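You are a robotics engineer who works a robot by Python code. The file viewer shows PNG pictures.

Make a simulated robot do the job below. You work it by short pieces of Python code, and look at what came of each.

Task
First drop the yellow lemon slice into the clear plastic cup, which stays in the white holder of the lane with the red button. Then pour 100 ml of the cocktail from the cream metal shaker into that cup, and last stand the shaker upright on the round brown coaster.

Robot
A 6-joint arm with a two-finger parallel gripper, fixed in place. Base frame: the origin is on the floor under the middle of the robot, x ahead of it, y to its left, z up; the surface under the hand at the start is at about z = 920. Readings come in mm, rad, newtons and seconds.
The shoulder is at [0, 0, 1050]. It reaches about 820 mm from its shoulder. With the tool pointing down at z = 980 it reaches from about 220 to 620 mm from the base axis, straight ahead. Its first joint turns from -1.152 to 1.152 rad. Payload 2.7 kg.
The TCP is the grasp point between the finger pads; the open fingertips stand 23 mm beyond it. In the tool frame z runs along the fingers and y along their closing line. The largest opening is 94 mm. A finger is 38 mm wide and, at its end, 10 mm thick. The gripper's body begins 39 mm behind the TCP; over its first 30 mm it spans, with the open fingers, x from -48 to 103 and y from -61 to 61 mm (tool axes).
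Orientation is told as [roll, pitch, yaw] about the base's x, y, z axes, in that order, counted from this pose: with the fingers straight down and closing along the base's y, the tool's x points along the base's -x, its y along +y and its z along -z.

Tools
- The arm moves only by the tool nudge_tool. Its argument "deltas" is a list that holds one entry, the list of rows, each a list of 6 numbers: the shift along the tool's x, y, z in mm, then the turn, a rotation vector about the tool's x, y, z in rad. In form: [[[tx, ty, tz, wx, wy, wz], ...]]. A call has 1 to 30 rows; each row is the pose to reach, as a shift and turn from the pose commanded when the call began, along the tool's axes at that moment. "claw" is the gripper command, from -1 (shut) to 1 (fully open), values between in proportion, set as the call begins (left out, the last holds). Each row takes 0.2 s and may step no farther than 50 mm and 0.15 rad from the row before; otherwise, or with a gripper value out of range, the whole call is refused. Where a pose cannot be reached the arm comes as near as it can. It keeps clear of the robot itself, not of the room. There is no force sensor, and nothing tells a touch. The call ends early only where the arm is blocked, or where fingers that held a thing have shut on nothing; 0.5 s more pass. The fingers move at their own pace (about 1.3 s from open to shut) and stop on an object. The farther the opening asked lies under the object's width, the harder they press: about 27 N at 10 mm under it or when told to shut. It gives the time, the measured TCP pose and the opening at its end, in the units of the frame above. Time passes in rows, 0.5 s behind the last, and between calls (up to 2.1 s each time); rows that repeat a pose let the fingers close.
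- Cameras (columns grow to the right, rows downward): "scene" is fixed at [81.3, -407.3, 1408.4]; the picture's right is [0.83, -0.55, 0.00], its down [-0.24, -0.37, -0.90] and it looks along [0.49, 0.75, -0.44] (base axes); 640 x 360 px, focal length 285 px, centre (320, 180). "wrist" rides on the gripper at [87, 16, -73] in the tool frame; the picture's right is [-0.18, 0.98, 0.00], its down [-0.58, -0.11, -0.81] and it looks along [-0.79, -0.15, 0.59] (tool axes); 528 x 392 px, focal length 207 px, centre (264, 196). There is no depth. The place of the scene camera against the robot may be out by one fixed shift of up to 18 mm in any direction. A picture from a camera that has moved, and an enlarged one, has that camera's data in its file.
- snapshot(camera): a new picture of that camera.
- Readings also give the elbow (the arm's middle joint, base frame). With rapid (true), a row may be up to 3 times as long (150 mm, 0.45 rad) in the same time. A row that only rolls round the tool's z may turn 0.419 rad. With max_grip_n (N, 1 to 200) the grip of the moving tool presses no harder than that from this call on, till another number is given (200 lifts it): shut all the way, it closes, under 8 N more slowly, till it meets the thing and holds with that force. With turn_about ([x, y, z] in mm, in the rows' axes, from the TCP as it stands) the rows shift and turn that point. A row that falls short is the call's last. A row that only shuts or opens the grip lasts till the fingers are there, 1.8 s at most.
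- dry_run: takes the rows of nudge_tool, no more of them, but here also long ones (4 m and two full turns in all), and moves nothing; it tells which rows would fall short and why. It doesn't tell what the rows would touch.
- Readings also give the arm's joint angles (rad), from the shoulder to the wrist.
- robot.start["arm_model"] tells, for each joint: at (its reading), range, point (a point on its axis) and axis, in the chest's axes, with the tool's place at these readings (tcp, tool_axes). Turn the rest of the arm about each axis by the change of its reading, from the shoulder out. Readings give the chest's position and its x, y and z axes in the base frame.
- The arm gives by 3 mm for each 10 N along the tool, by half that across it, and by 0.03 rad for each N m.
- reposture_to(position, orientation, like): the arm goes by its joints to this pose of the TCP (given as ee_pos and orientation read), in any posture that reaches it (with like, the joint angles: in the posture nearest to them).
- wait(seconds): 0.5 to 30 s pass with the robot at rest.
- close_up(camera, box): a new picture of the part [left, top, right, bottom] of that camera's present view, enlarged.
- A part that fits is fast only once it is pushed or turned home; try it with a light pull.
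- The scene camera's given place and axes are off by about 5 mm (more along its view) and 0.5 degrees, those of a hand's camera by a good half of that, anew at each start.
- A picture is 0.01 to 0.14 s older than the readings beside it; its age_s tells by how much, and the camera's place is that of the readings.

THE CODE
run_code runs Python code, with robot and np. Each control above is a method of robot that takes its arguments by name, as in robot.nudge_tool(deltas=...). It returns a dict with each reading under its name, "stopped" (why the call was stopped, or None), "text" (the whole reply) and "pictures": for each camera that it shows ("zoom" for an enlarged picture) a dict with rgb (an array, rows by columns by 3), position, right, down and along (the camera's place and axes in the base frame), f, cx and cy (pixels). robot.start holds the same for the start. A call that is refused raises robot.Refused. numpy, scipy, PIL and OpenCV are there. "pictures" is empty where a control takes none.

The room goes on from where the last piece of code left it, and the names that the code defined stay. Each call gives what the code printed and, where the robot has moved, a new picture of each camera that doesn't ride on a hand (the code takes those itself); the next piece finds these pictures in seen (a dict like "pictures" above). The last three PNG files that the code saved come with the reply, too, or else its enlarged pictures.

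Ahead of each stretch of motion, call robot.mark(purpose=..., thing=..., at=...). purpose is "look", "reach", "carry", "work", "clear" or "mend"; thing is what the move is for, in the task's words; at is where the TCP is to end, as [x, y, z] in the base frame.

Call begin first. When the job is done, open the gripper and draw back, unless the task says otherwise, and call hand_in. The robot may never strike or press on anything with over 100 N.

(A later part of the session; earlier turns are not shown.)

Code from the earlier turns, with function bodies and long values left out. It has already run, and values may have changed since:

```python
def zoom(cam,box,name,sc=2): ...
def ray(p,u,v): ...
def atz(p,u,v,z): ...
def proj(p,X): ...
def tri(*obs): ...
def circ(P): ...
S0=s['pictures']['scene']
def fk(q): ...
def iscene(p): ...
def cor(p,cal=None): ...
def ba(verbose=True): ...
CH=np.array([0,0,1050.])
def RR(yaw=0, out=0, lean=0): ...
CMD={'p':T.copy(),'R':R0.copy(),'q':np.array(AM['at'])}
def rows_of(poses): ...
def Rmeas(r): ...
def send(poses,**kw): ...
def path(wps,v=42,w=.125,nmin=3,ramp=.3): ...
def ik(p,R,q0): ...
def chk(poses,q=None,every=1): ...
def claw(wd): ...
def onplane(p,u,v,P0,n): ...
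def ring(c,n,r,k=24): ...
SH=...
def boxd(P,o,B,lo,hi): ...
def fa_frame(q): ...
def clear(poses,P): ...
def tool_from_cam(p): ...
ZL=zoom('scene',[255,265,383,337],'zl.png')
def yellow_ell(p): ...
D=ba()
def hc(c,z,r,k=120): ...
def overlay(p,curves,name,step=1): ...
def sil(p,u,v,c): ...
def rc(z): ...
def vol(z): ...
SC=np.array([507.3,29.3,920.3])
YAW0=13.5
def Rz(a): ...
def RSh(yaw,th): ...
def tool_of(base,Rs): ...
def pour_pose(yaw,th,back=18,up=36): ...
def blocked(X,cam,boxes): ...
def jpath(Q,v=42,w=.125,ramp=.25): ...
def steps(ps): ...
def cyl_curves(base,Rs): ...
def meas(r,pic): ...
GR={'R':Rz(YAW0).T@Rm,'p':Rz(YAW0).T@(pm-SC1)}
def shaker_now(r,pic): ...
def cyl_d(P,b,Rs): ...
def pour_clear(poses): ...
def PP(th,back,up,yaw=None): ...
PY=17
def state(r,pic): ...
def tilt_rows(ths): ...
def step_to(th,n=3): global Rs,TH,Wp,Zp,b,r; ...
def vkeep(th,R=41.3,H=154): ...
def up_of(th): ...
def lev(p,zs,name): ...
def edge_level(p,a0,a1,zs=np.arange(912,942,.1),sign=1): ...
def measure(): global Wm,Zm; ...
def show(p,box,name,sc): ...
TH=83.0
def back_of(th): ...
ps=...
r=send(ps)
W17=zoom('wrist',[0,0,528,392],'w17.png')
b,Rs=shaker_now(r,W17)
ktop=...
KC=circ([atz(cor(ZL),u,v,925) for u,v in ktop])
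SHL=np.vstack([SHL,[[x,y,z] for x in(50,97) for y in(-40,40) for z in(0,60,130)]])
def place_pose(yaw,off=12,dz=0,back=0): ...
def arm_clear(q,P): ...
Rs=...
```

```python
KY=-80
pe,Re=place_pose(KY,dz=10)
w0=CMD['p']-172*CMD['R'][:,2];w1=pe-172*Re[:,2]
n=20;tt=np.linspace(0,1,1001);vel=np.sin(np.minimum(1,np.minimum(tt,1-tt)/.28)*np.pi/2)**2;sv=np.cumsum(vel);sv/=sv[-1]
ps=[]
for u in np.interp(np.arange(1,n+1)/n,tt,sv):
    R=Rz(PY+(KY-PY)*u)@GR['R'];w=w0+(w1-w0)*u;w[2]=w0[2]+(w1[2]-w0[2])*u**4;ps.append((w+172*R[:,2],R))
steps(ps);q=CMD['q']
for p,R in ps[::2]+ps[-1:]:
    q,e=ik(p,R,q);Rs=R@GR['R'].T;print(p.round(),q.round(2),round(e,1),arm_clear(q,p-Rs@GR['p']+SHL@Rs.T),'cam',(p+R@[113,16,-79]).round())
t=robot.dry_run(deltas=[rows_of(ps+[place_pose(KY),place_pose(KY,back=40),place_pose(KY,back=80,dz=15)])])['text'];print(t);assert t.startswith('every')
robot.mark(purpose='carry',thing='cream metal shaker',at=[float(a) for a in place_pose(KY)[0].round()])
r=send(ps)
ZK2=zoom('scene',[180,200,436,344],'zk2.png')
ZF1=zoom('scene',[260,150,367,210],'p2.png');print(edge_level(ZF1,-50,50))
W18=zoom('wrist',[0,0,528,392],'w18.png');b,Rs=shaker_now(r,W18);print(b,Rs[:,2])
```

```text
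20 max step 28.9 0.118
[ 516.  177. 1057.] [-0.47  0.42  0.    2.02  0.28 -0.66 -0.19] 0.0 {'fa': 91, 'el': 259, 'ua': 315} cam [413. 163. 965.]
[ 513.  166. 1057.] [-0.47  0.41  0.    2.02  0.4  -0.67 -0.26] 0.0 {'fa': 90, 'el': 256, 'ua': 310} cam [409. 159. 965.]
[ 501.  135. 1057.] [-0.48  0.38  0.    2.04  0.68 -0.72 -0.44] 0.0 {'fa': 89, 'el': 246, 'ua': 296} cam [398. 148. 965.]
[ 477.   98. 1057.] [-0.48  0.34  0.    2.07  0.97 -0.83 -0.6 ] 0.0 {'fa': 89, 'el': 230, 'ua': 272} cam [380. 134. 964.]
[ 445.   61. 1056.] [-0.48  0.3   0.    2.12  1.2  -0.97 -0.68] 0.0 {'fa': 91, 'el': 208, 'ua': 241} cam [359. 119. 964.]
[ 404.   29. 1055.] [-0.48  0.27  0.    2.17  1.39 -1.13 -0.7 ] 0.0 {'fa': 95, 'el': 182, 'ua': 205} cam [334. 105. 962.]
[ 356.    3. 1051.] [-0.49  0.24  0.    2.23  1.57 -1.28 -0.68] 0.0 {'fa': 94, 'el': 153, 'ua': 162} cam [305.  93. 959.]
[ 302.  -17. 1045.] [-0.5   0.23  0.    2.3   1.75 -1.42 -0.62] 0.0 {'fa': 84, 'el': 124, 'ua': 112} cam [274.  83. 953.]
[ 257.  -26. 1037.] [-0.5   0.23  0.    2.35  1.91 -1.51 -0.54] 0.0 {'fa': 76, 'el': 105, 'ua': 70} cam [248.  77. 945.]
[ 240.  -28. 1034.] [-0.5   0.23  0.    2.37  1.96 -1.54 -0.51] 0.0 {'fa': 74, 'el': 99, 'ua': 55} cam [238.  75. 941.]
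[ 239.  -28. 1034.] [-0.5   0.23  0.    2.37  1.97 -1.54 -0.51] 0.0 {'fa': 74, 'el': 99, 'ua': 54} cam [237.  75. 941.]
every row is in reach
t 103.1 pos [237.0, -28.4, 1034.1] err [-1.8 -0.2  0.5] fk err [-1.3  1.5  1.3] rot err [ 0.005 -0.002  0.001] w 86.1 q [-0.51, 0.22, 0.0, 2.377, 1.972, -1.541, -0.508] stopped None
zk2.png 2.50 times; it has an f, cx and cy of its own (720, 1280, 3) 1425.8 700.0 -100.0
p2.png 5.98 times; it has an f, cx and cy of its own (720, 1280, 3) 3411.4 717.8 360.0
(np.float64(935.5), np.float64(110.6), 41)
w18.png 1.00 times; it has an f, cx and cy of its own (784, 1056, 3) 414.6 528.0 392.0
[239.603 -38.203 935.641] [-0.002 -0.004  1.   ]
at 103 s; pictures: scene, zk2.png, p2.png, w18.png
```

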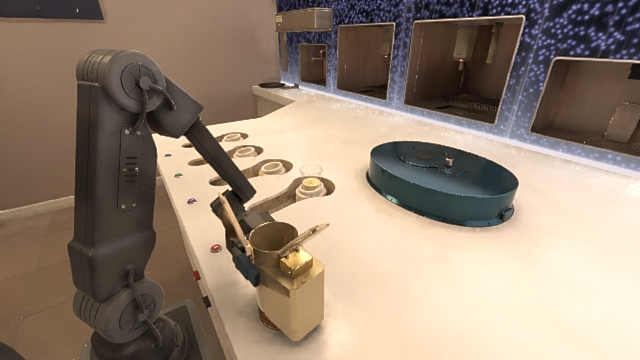

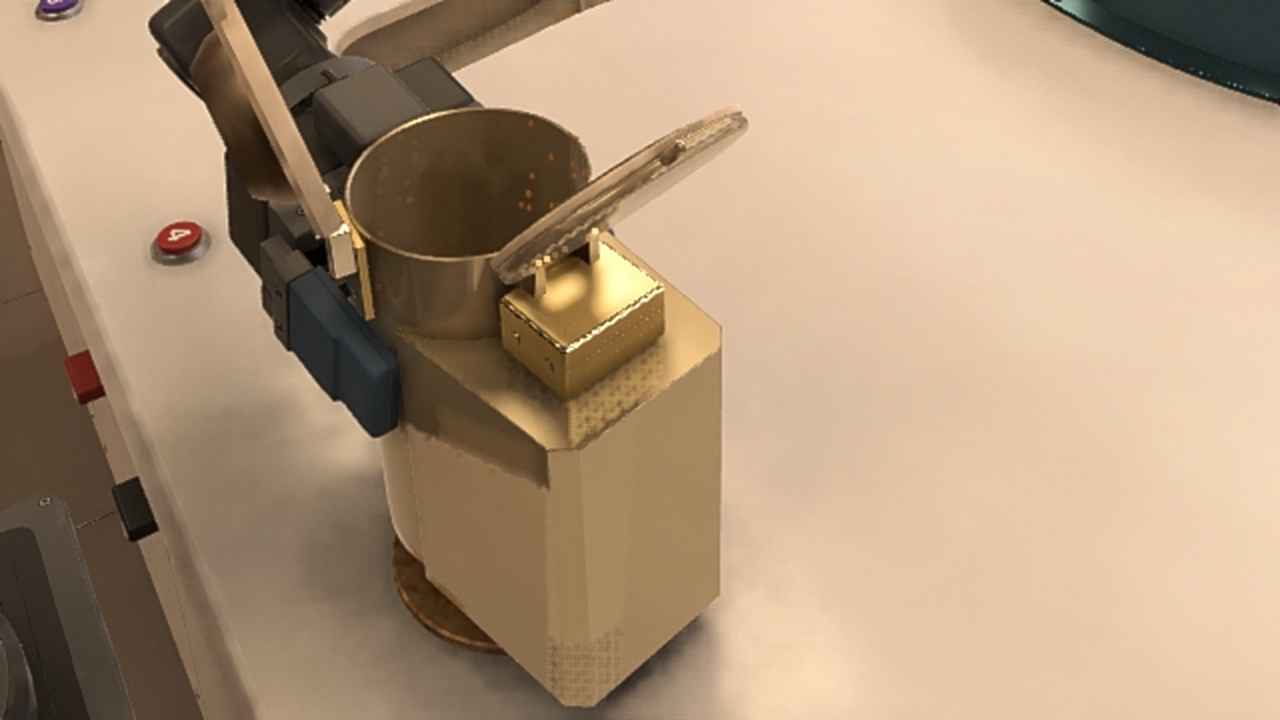

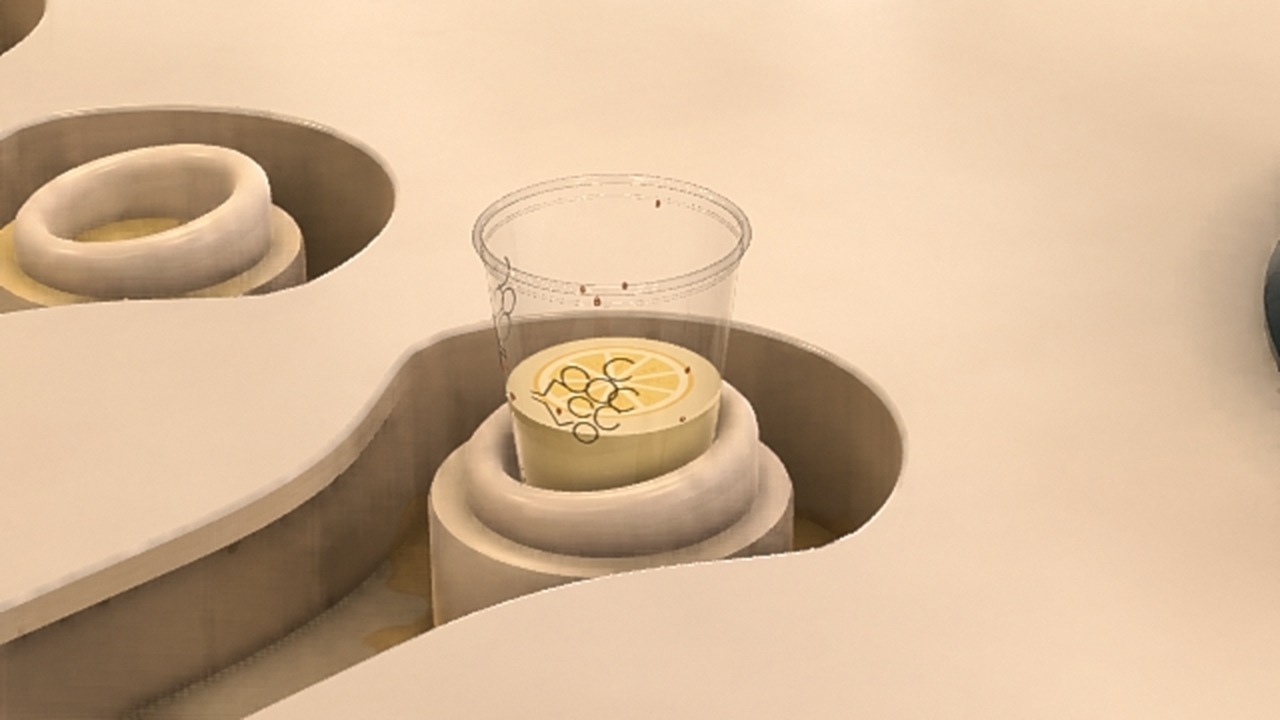

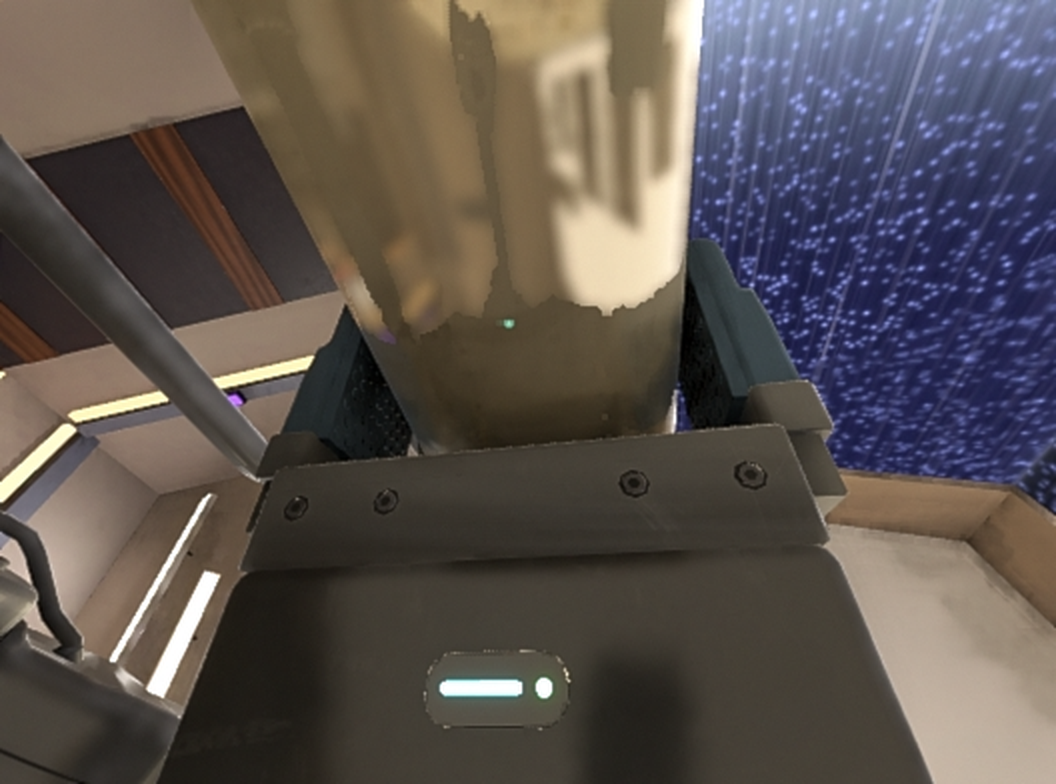

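```python
pe,Re=place_pose(KY,off=13,dz=-1.2);pe=pe+[1.2,-1.2,0]
r=send(path([(pe,Re)],v=4.5))
ZK3=zoom('scene',[190,215,425,347],'zk3.png')
W19=zoom('wrist',[0,0,528,392],'w19.png');b,Rs=shaker_now(r,W19);print(b,Rs[:,2])
overlay(ZK3,cyl_curves(b,Rs)[:2]+[(hc(KC,925,50),(0,0,255)),(np.array([b+Rs@Rz(YAW0).T@(D[k]-SC) for k in('tabL','tabR','blk1','blk2')]),(0,255,0))],'o2.png')
```

```text
t 104.3 pos [240.5, -27.7, 1024.1] err [0.6 0.7 1.7] fk err [1.  1.2 1.7] rot err [-0.004  0.003  0.001] w 86.1 q [-0.504, 0.271, 0.0, 2.37, 1.963, -1.527, -0.475] stopped None
zk3.png 2.72 times; it has an f, cx and cy of its own (720, 1280, 3) 1553.2 708.0 -190.2
w19.png 1.00 times; it has an f, cx and cy of its own (784, 1056, 3) 414.6 528.0 392.0
[242.378 -39.001 925.592] [0.003 0.004 1.   ]
at 104 s; pictures: scene, zk3.png, w19.png, o2.png
```

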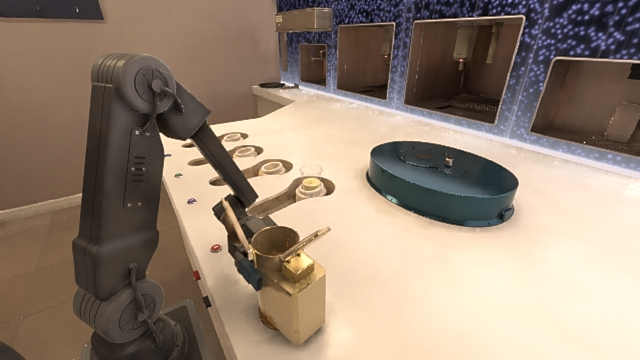

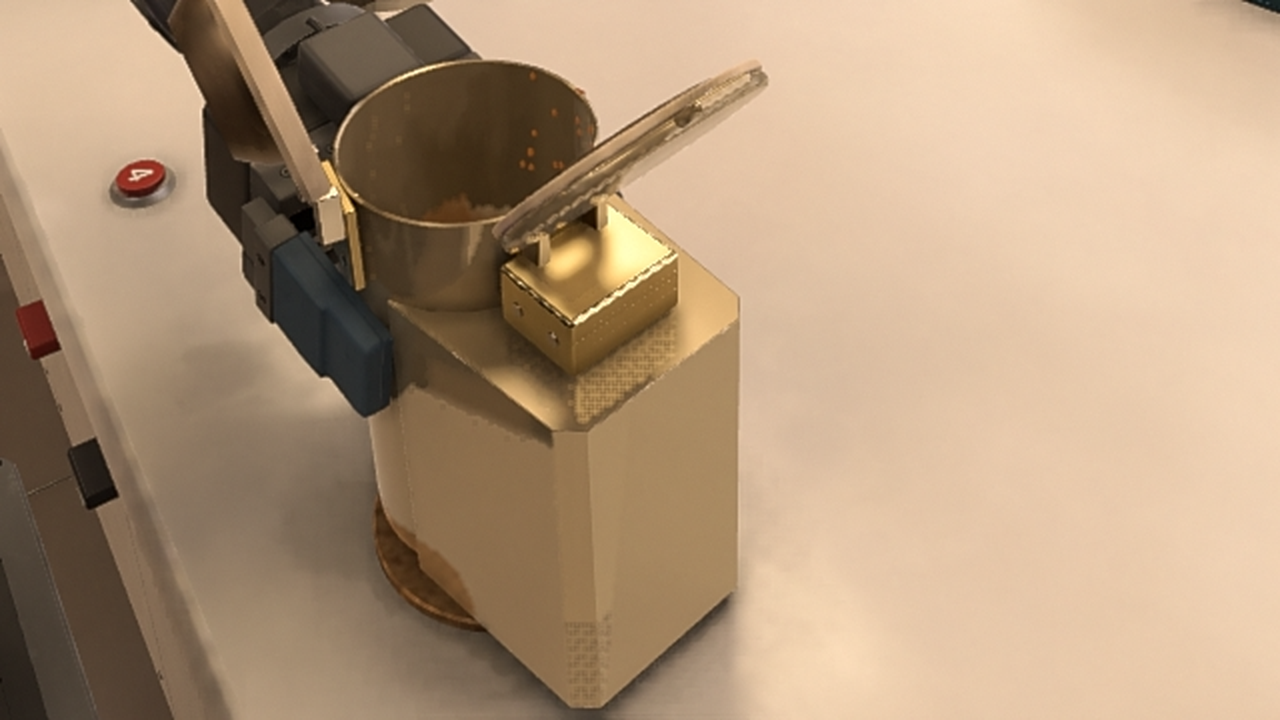

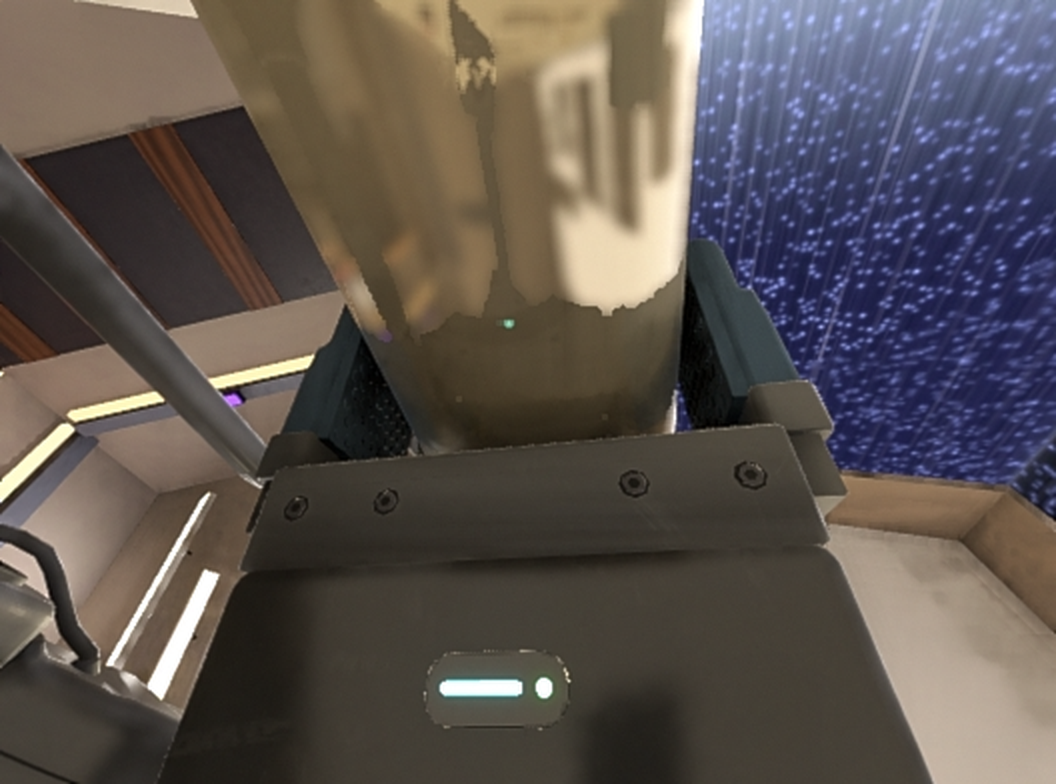

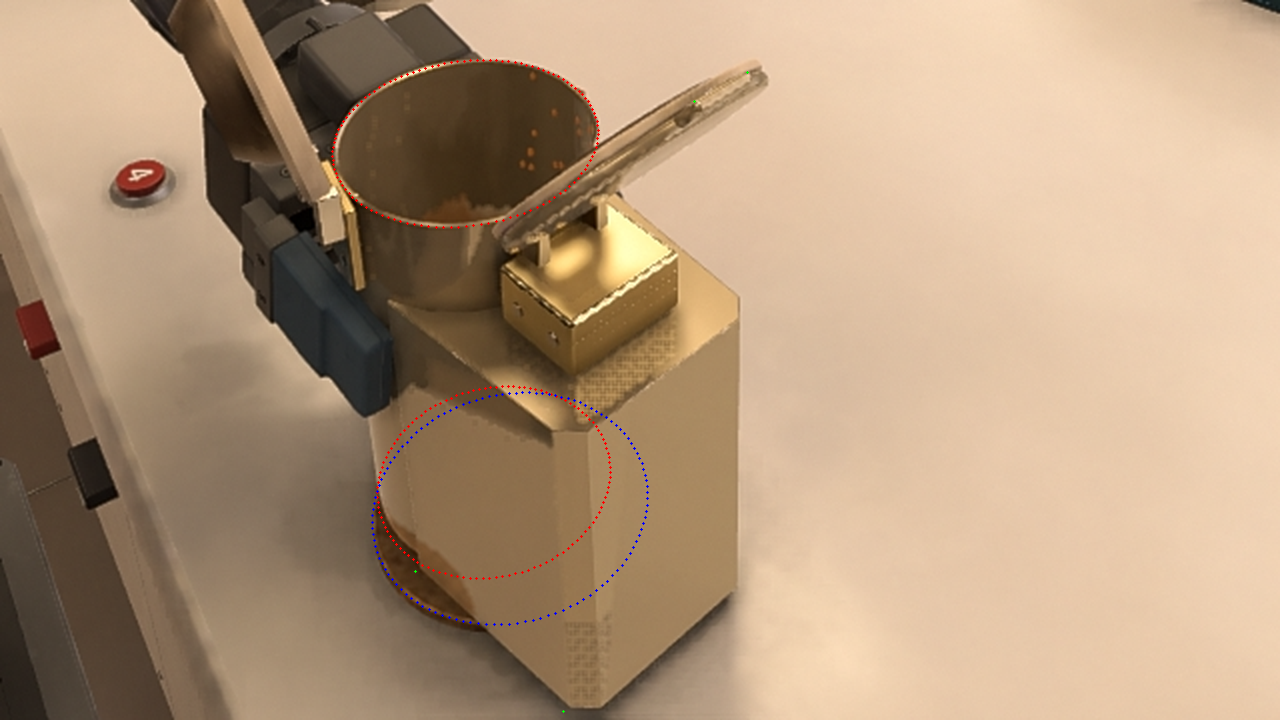

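```python
fK=Rz(KY)[:,0];pend=pe-105*fK+[10,0,60]
robot.mark(purpose='clear',thing='cream metal shaker',at=[float(a) for a in pend.round()])
pe=pe+[0,0,-.6]
r=send([(pe,Re)]*2,claw=1)
ZK4=zoom('scene',[190,215,425,347],'zk4.png')
W20=zoom('wrist',[0,0,528,392],'w20.png')
```

```text
t 105.0 pos [239.4, -28.5, 1021.9] err [-0.5 -0.1  0.1] fk err [0.1 0.3 0.2] rot err [-0.004  0.003  0.001] w 94.2 q [-0.503, 0.278, 0.0, 2.374, 1.962, -1.524, -0.464] stopped None
zk4.png 2.72 times; it has an f, cx and cy of its own (720, 1280, 3) 1553.2 708.0 -190.2
w20.png 1.00 times; it has an f, cx and cy of its own (784, 1056, 3) 414.6 528.0 392.0
at 105 s; pictures: scene, zk4.png, w20.png
```

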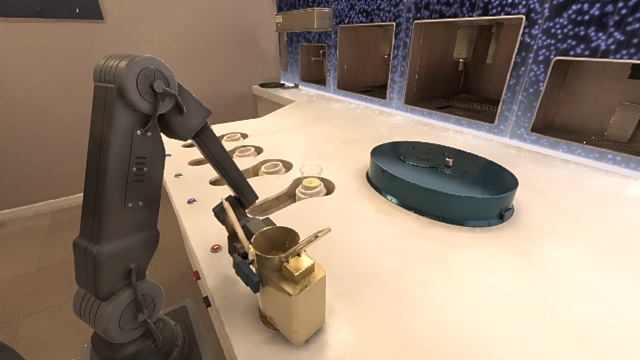

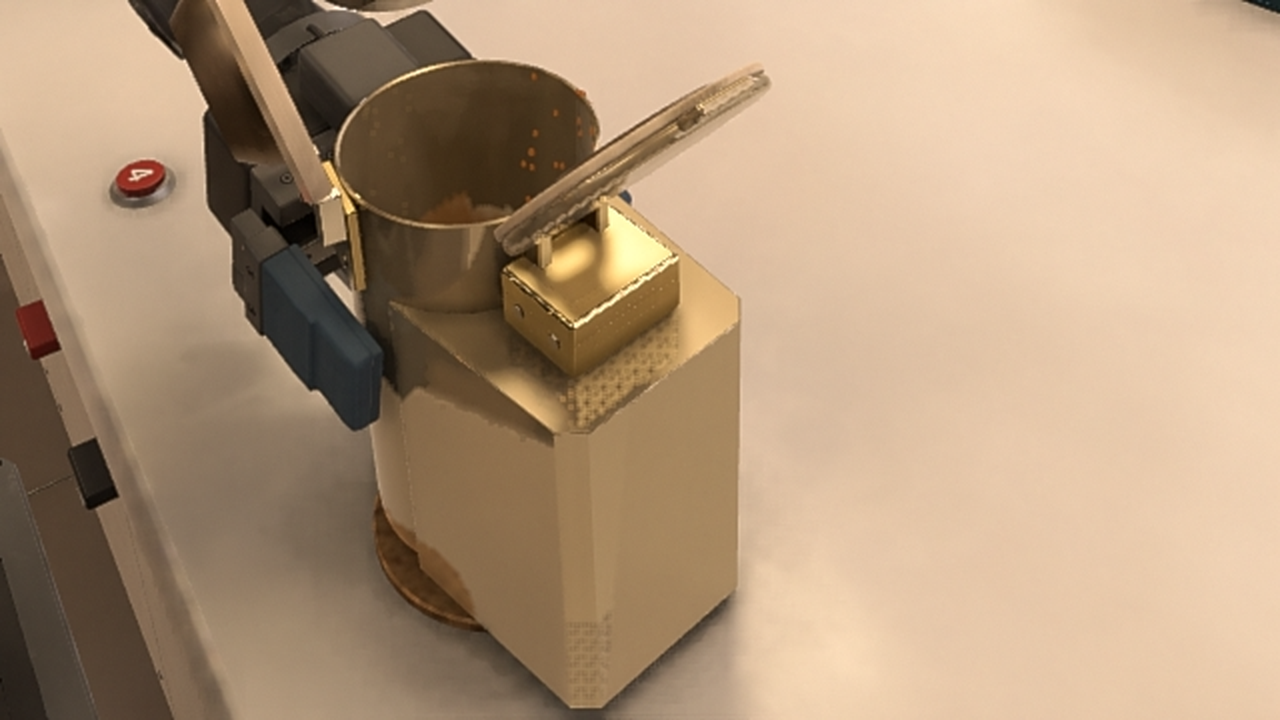

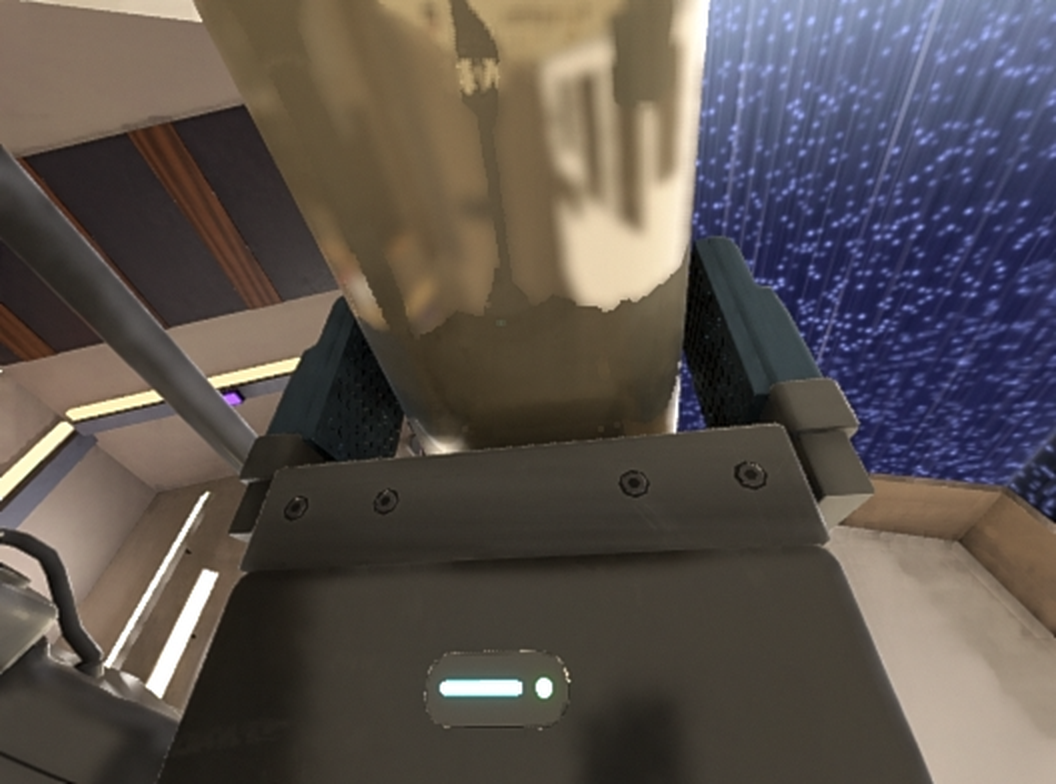

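```python
pend=pe-135*fK+[10,0,60]
robot.mark(purpose='clear',thing='cream metal shaker',at=[float(a) for a in pend.round()])
ps=path([(pe-40*fK+[.4,0,2],Re),(pe-80*fK+[1,0,20],Re),(pend,Re)],v=22)
t=robot.dry_run(deltas=[rows_of(ps)])['text'];print(t);assert t.startswith('every')
r=send(ps)
ZK5=zoom('scene',[150,170,470,350],'zk5.png')
overlay(ZK5,cyl_curves(np.array([242.4,-39,925.3]),Rz(KY))[1:2],'zk5.png')
ZF2=zoom('scene',[260,150,367,210],'p2.png');print(edge_level(ZF2,-50,50))
W21=zoom('wrist',[0,0,528,392],'w21.png')
```

```text
every row is in reach
t 107.3 pos [223.6, 107.5, 1079.8] err [-2.8  3.  -2. ] fk err [-2.3  2.3 -1.8] rot err [-0.002  0.003  0.001] w 94.2 q [-0.859, 0.272, 0.0, 2.08, 2.236, -1.855, -0.611] stopped None
zk5.png 2.00 times; it has an f, cx and cy of its own (720, 1280, 3) 1140.6 680.0 40.0
p2.png 5.98 times; it has an f, cx and cy of its own (720, 1280, 3) 3411.4 717.8 360.0
(np.float64(935.6), np.float64(111.0), 43)
w21.png 1.00 times; it has an f, cx and cy of its own (784, 1056, 3) 414.6 528.0 392.0
at 107 s; pictures: scene, zk5.png, p2.png, w21.png
```

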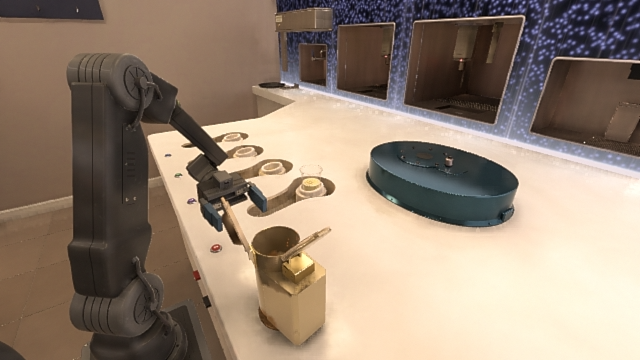

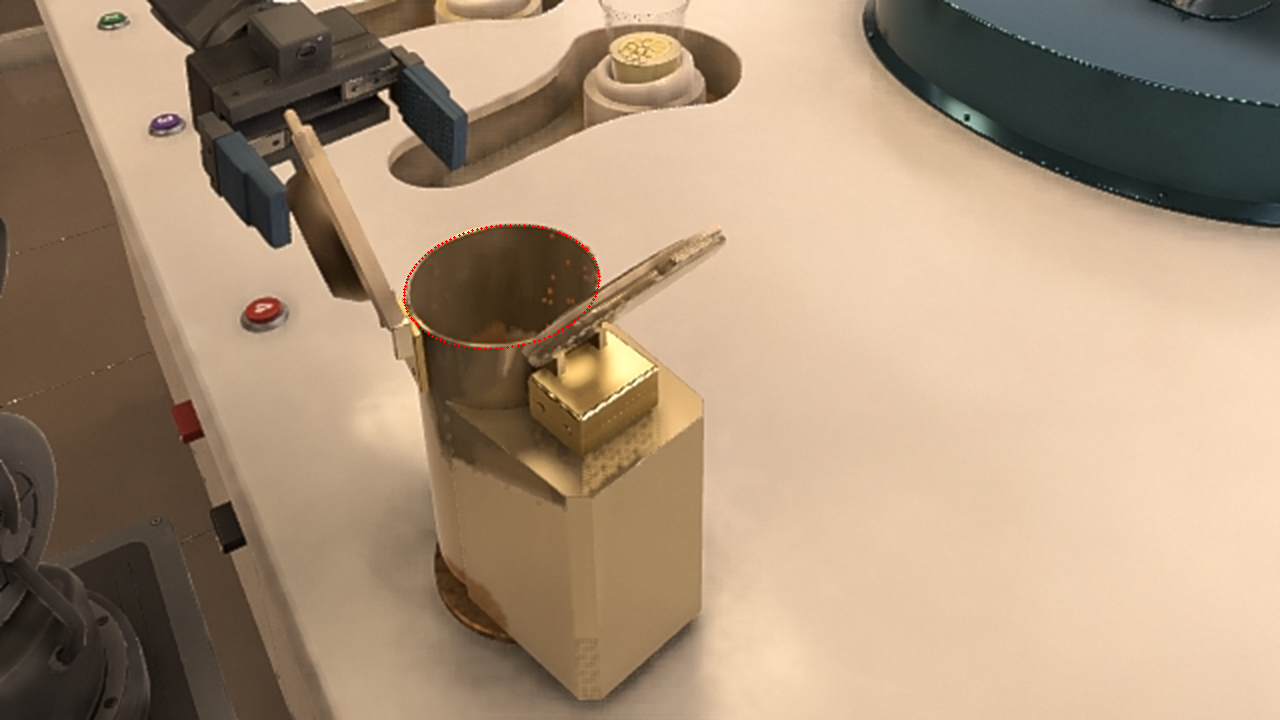

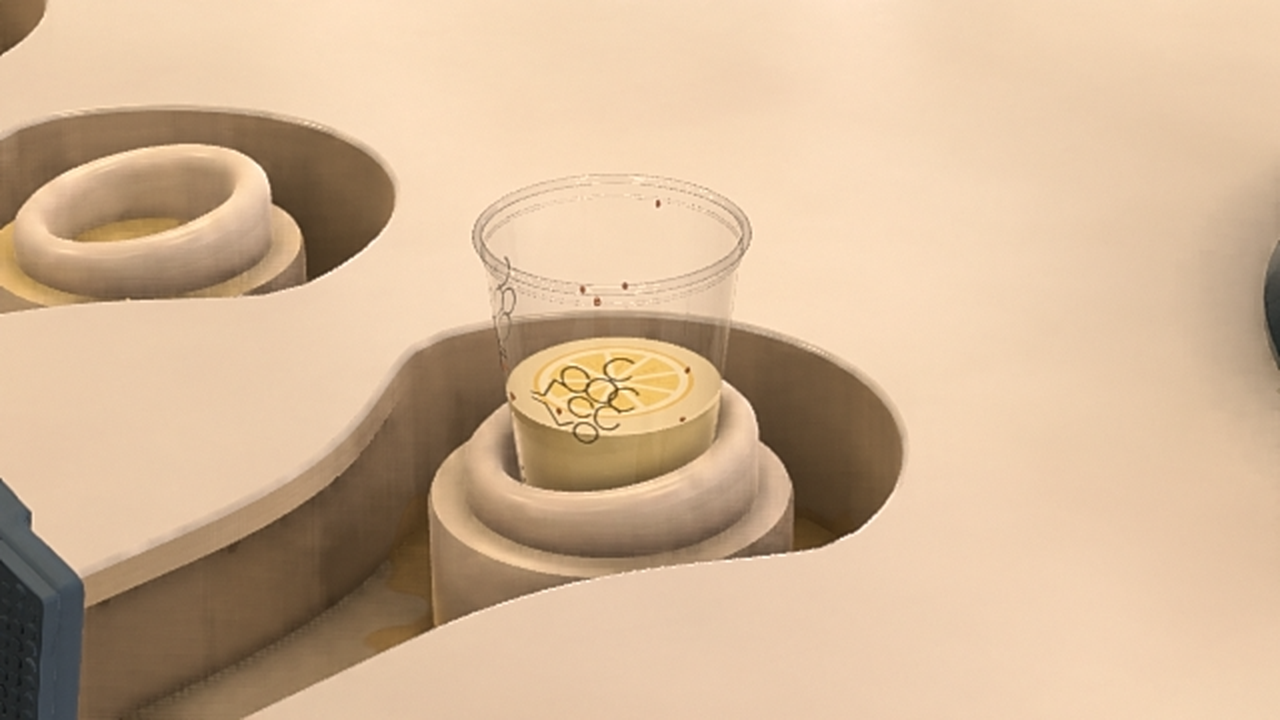

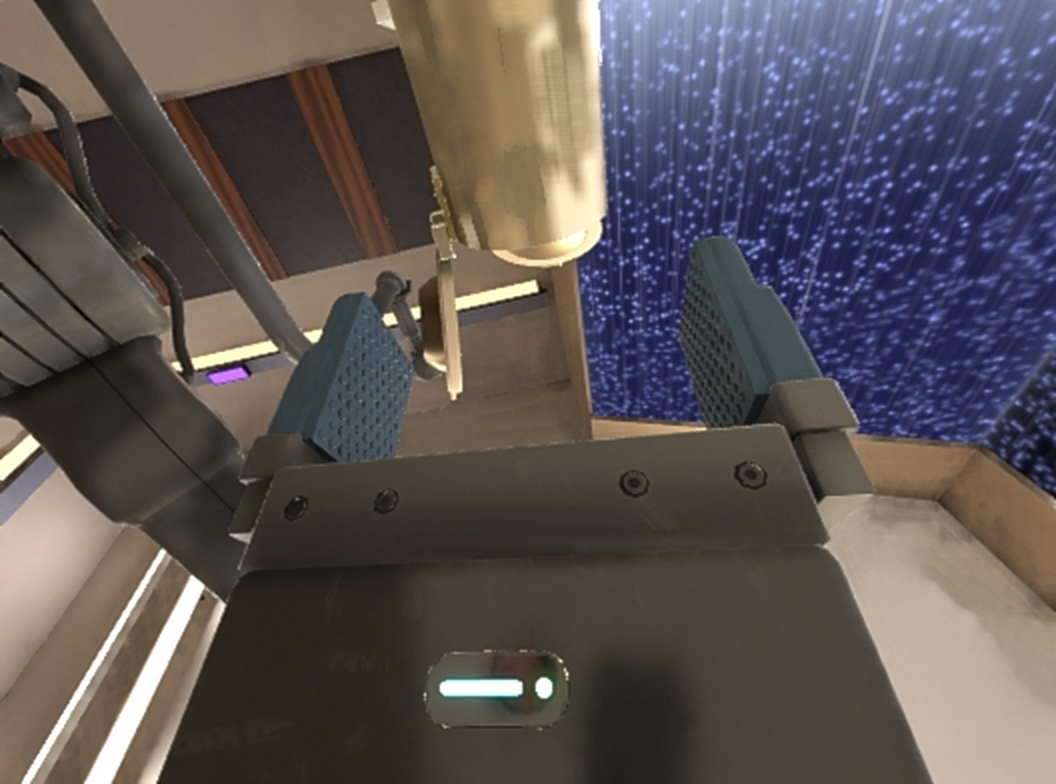

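Request:
hand_in()

```text
Handed in.
```

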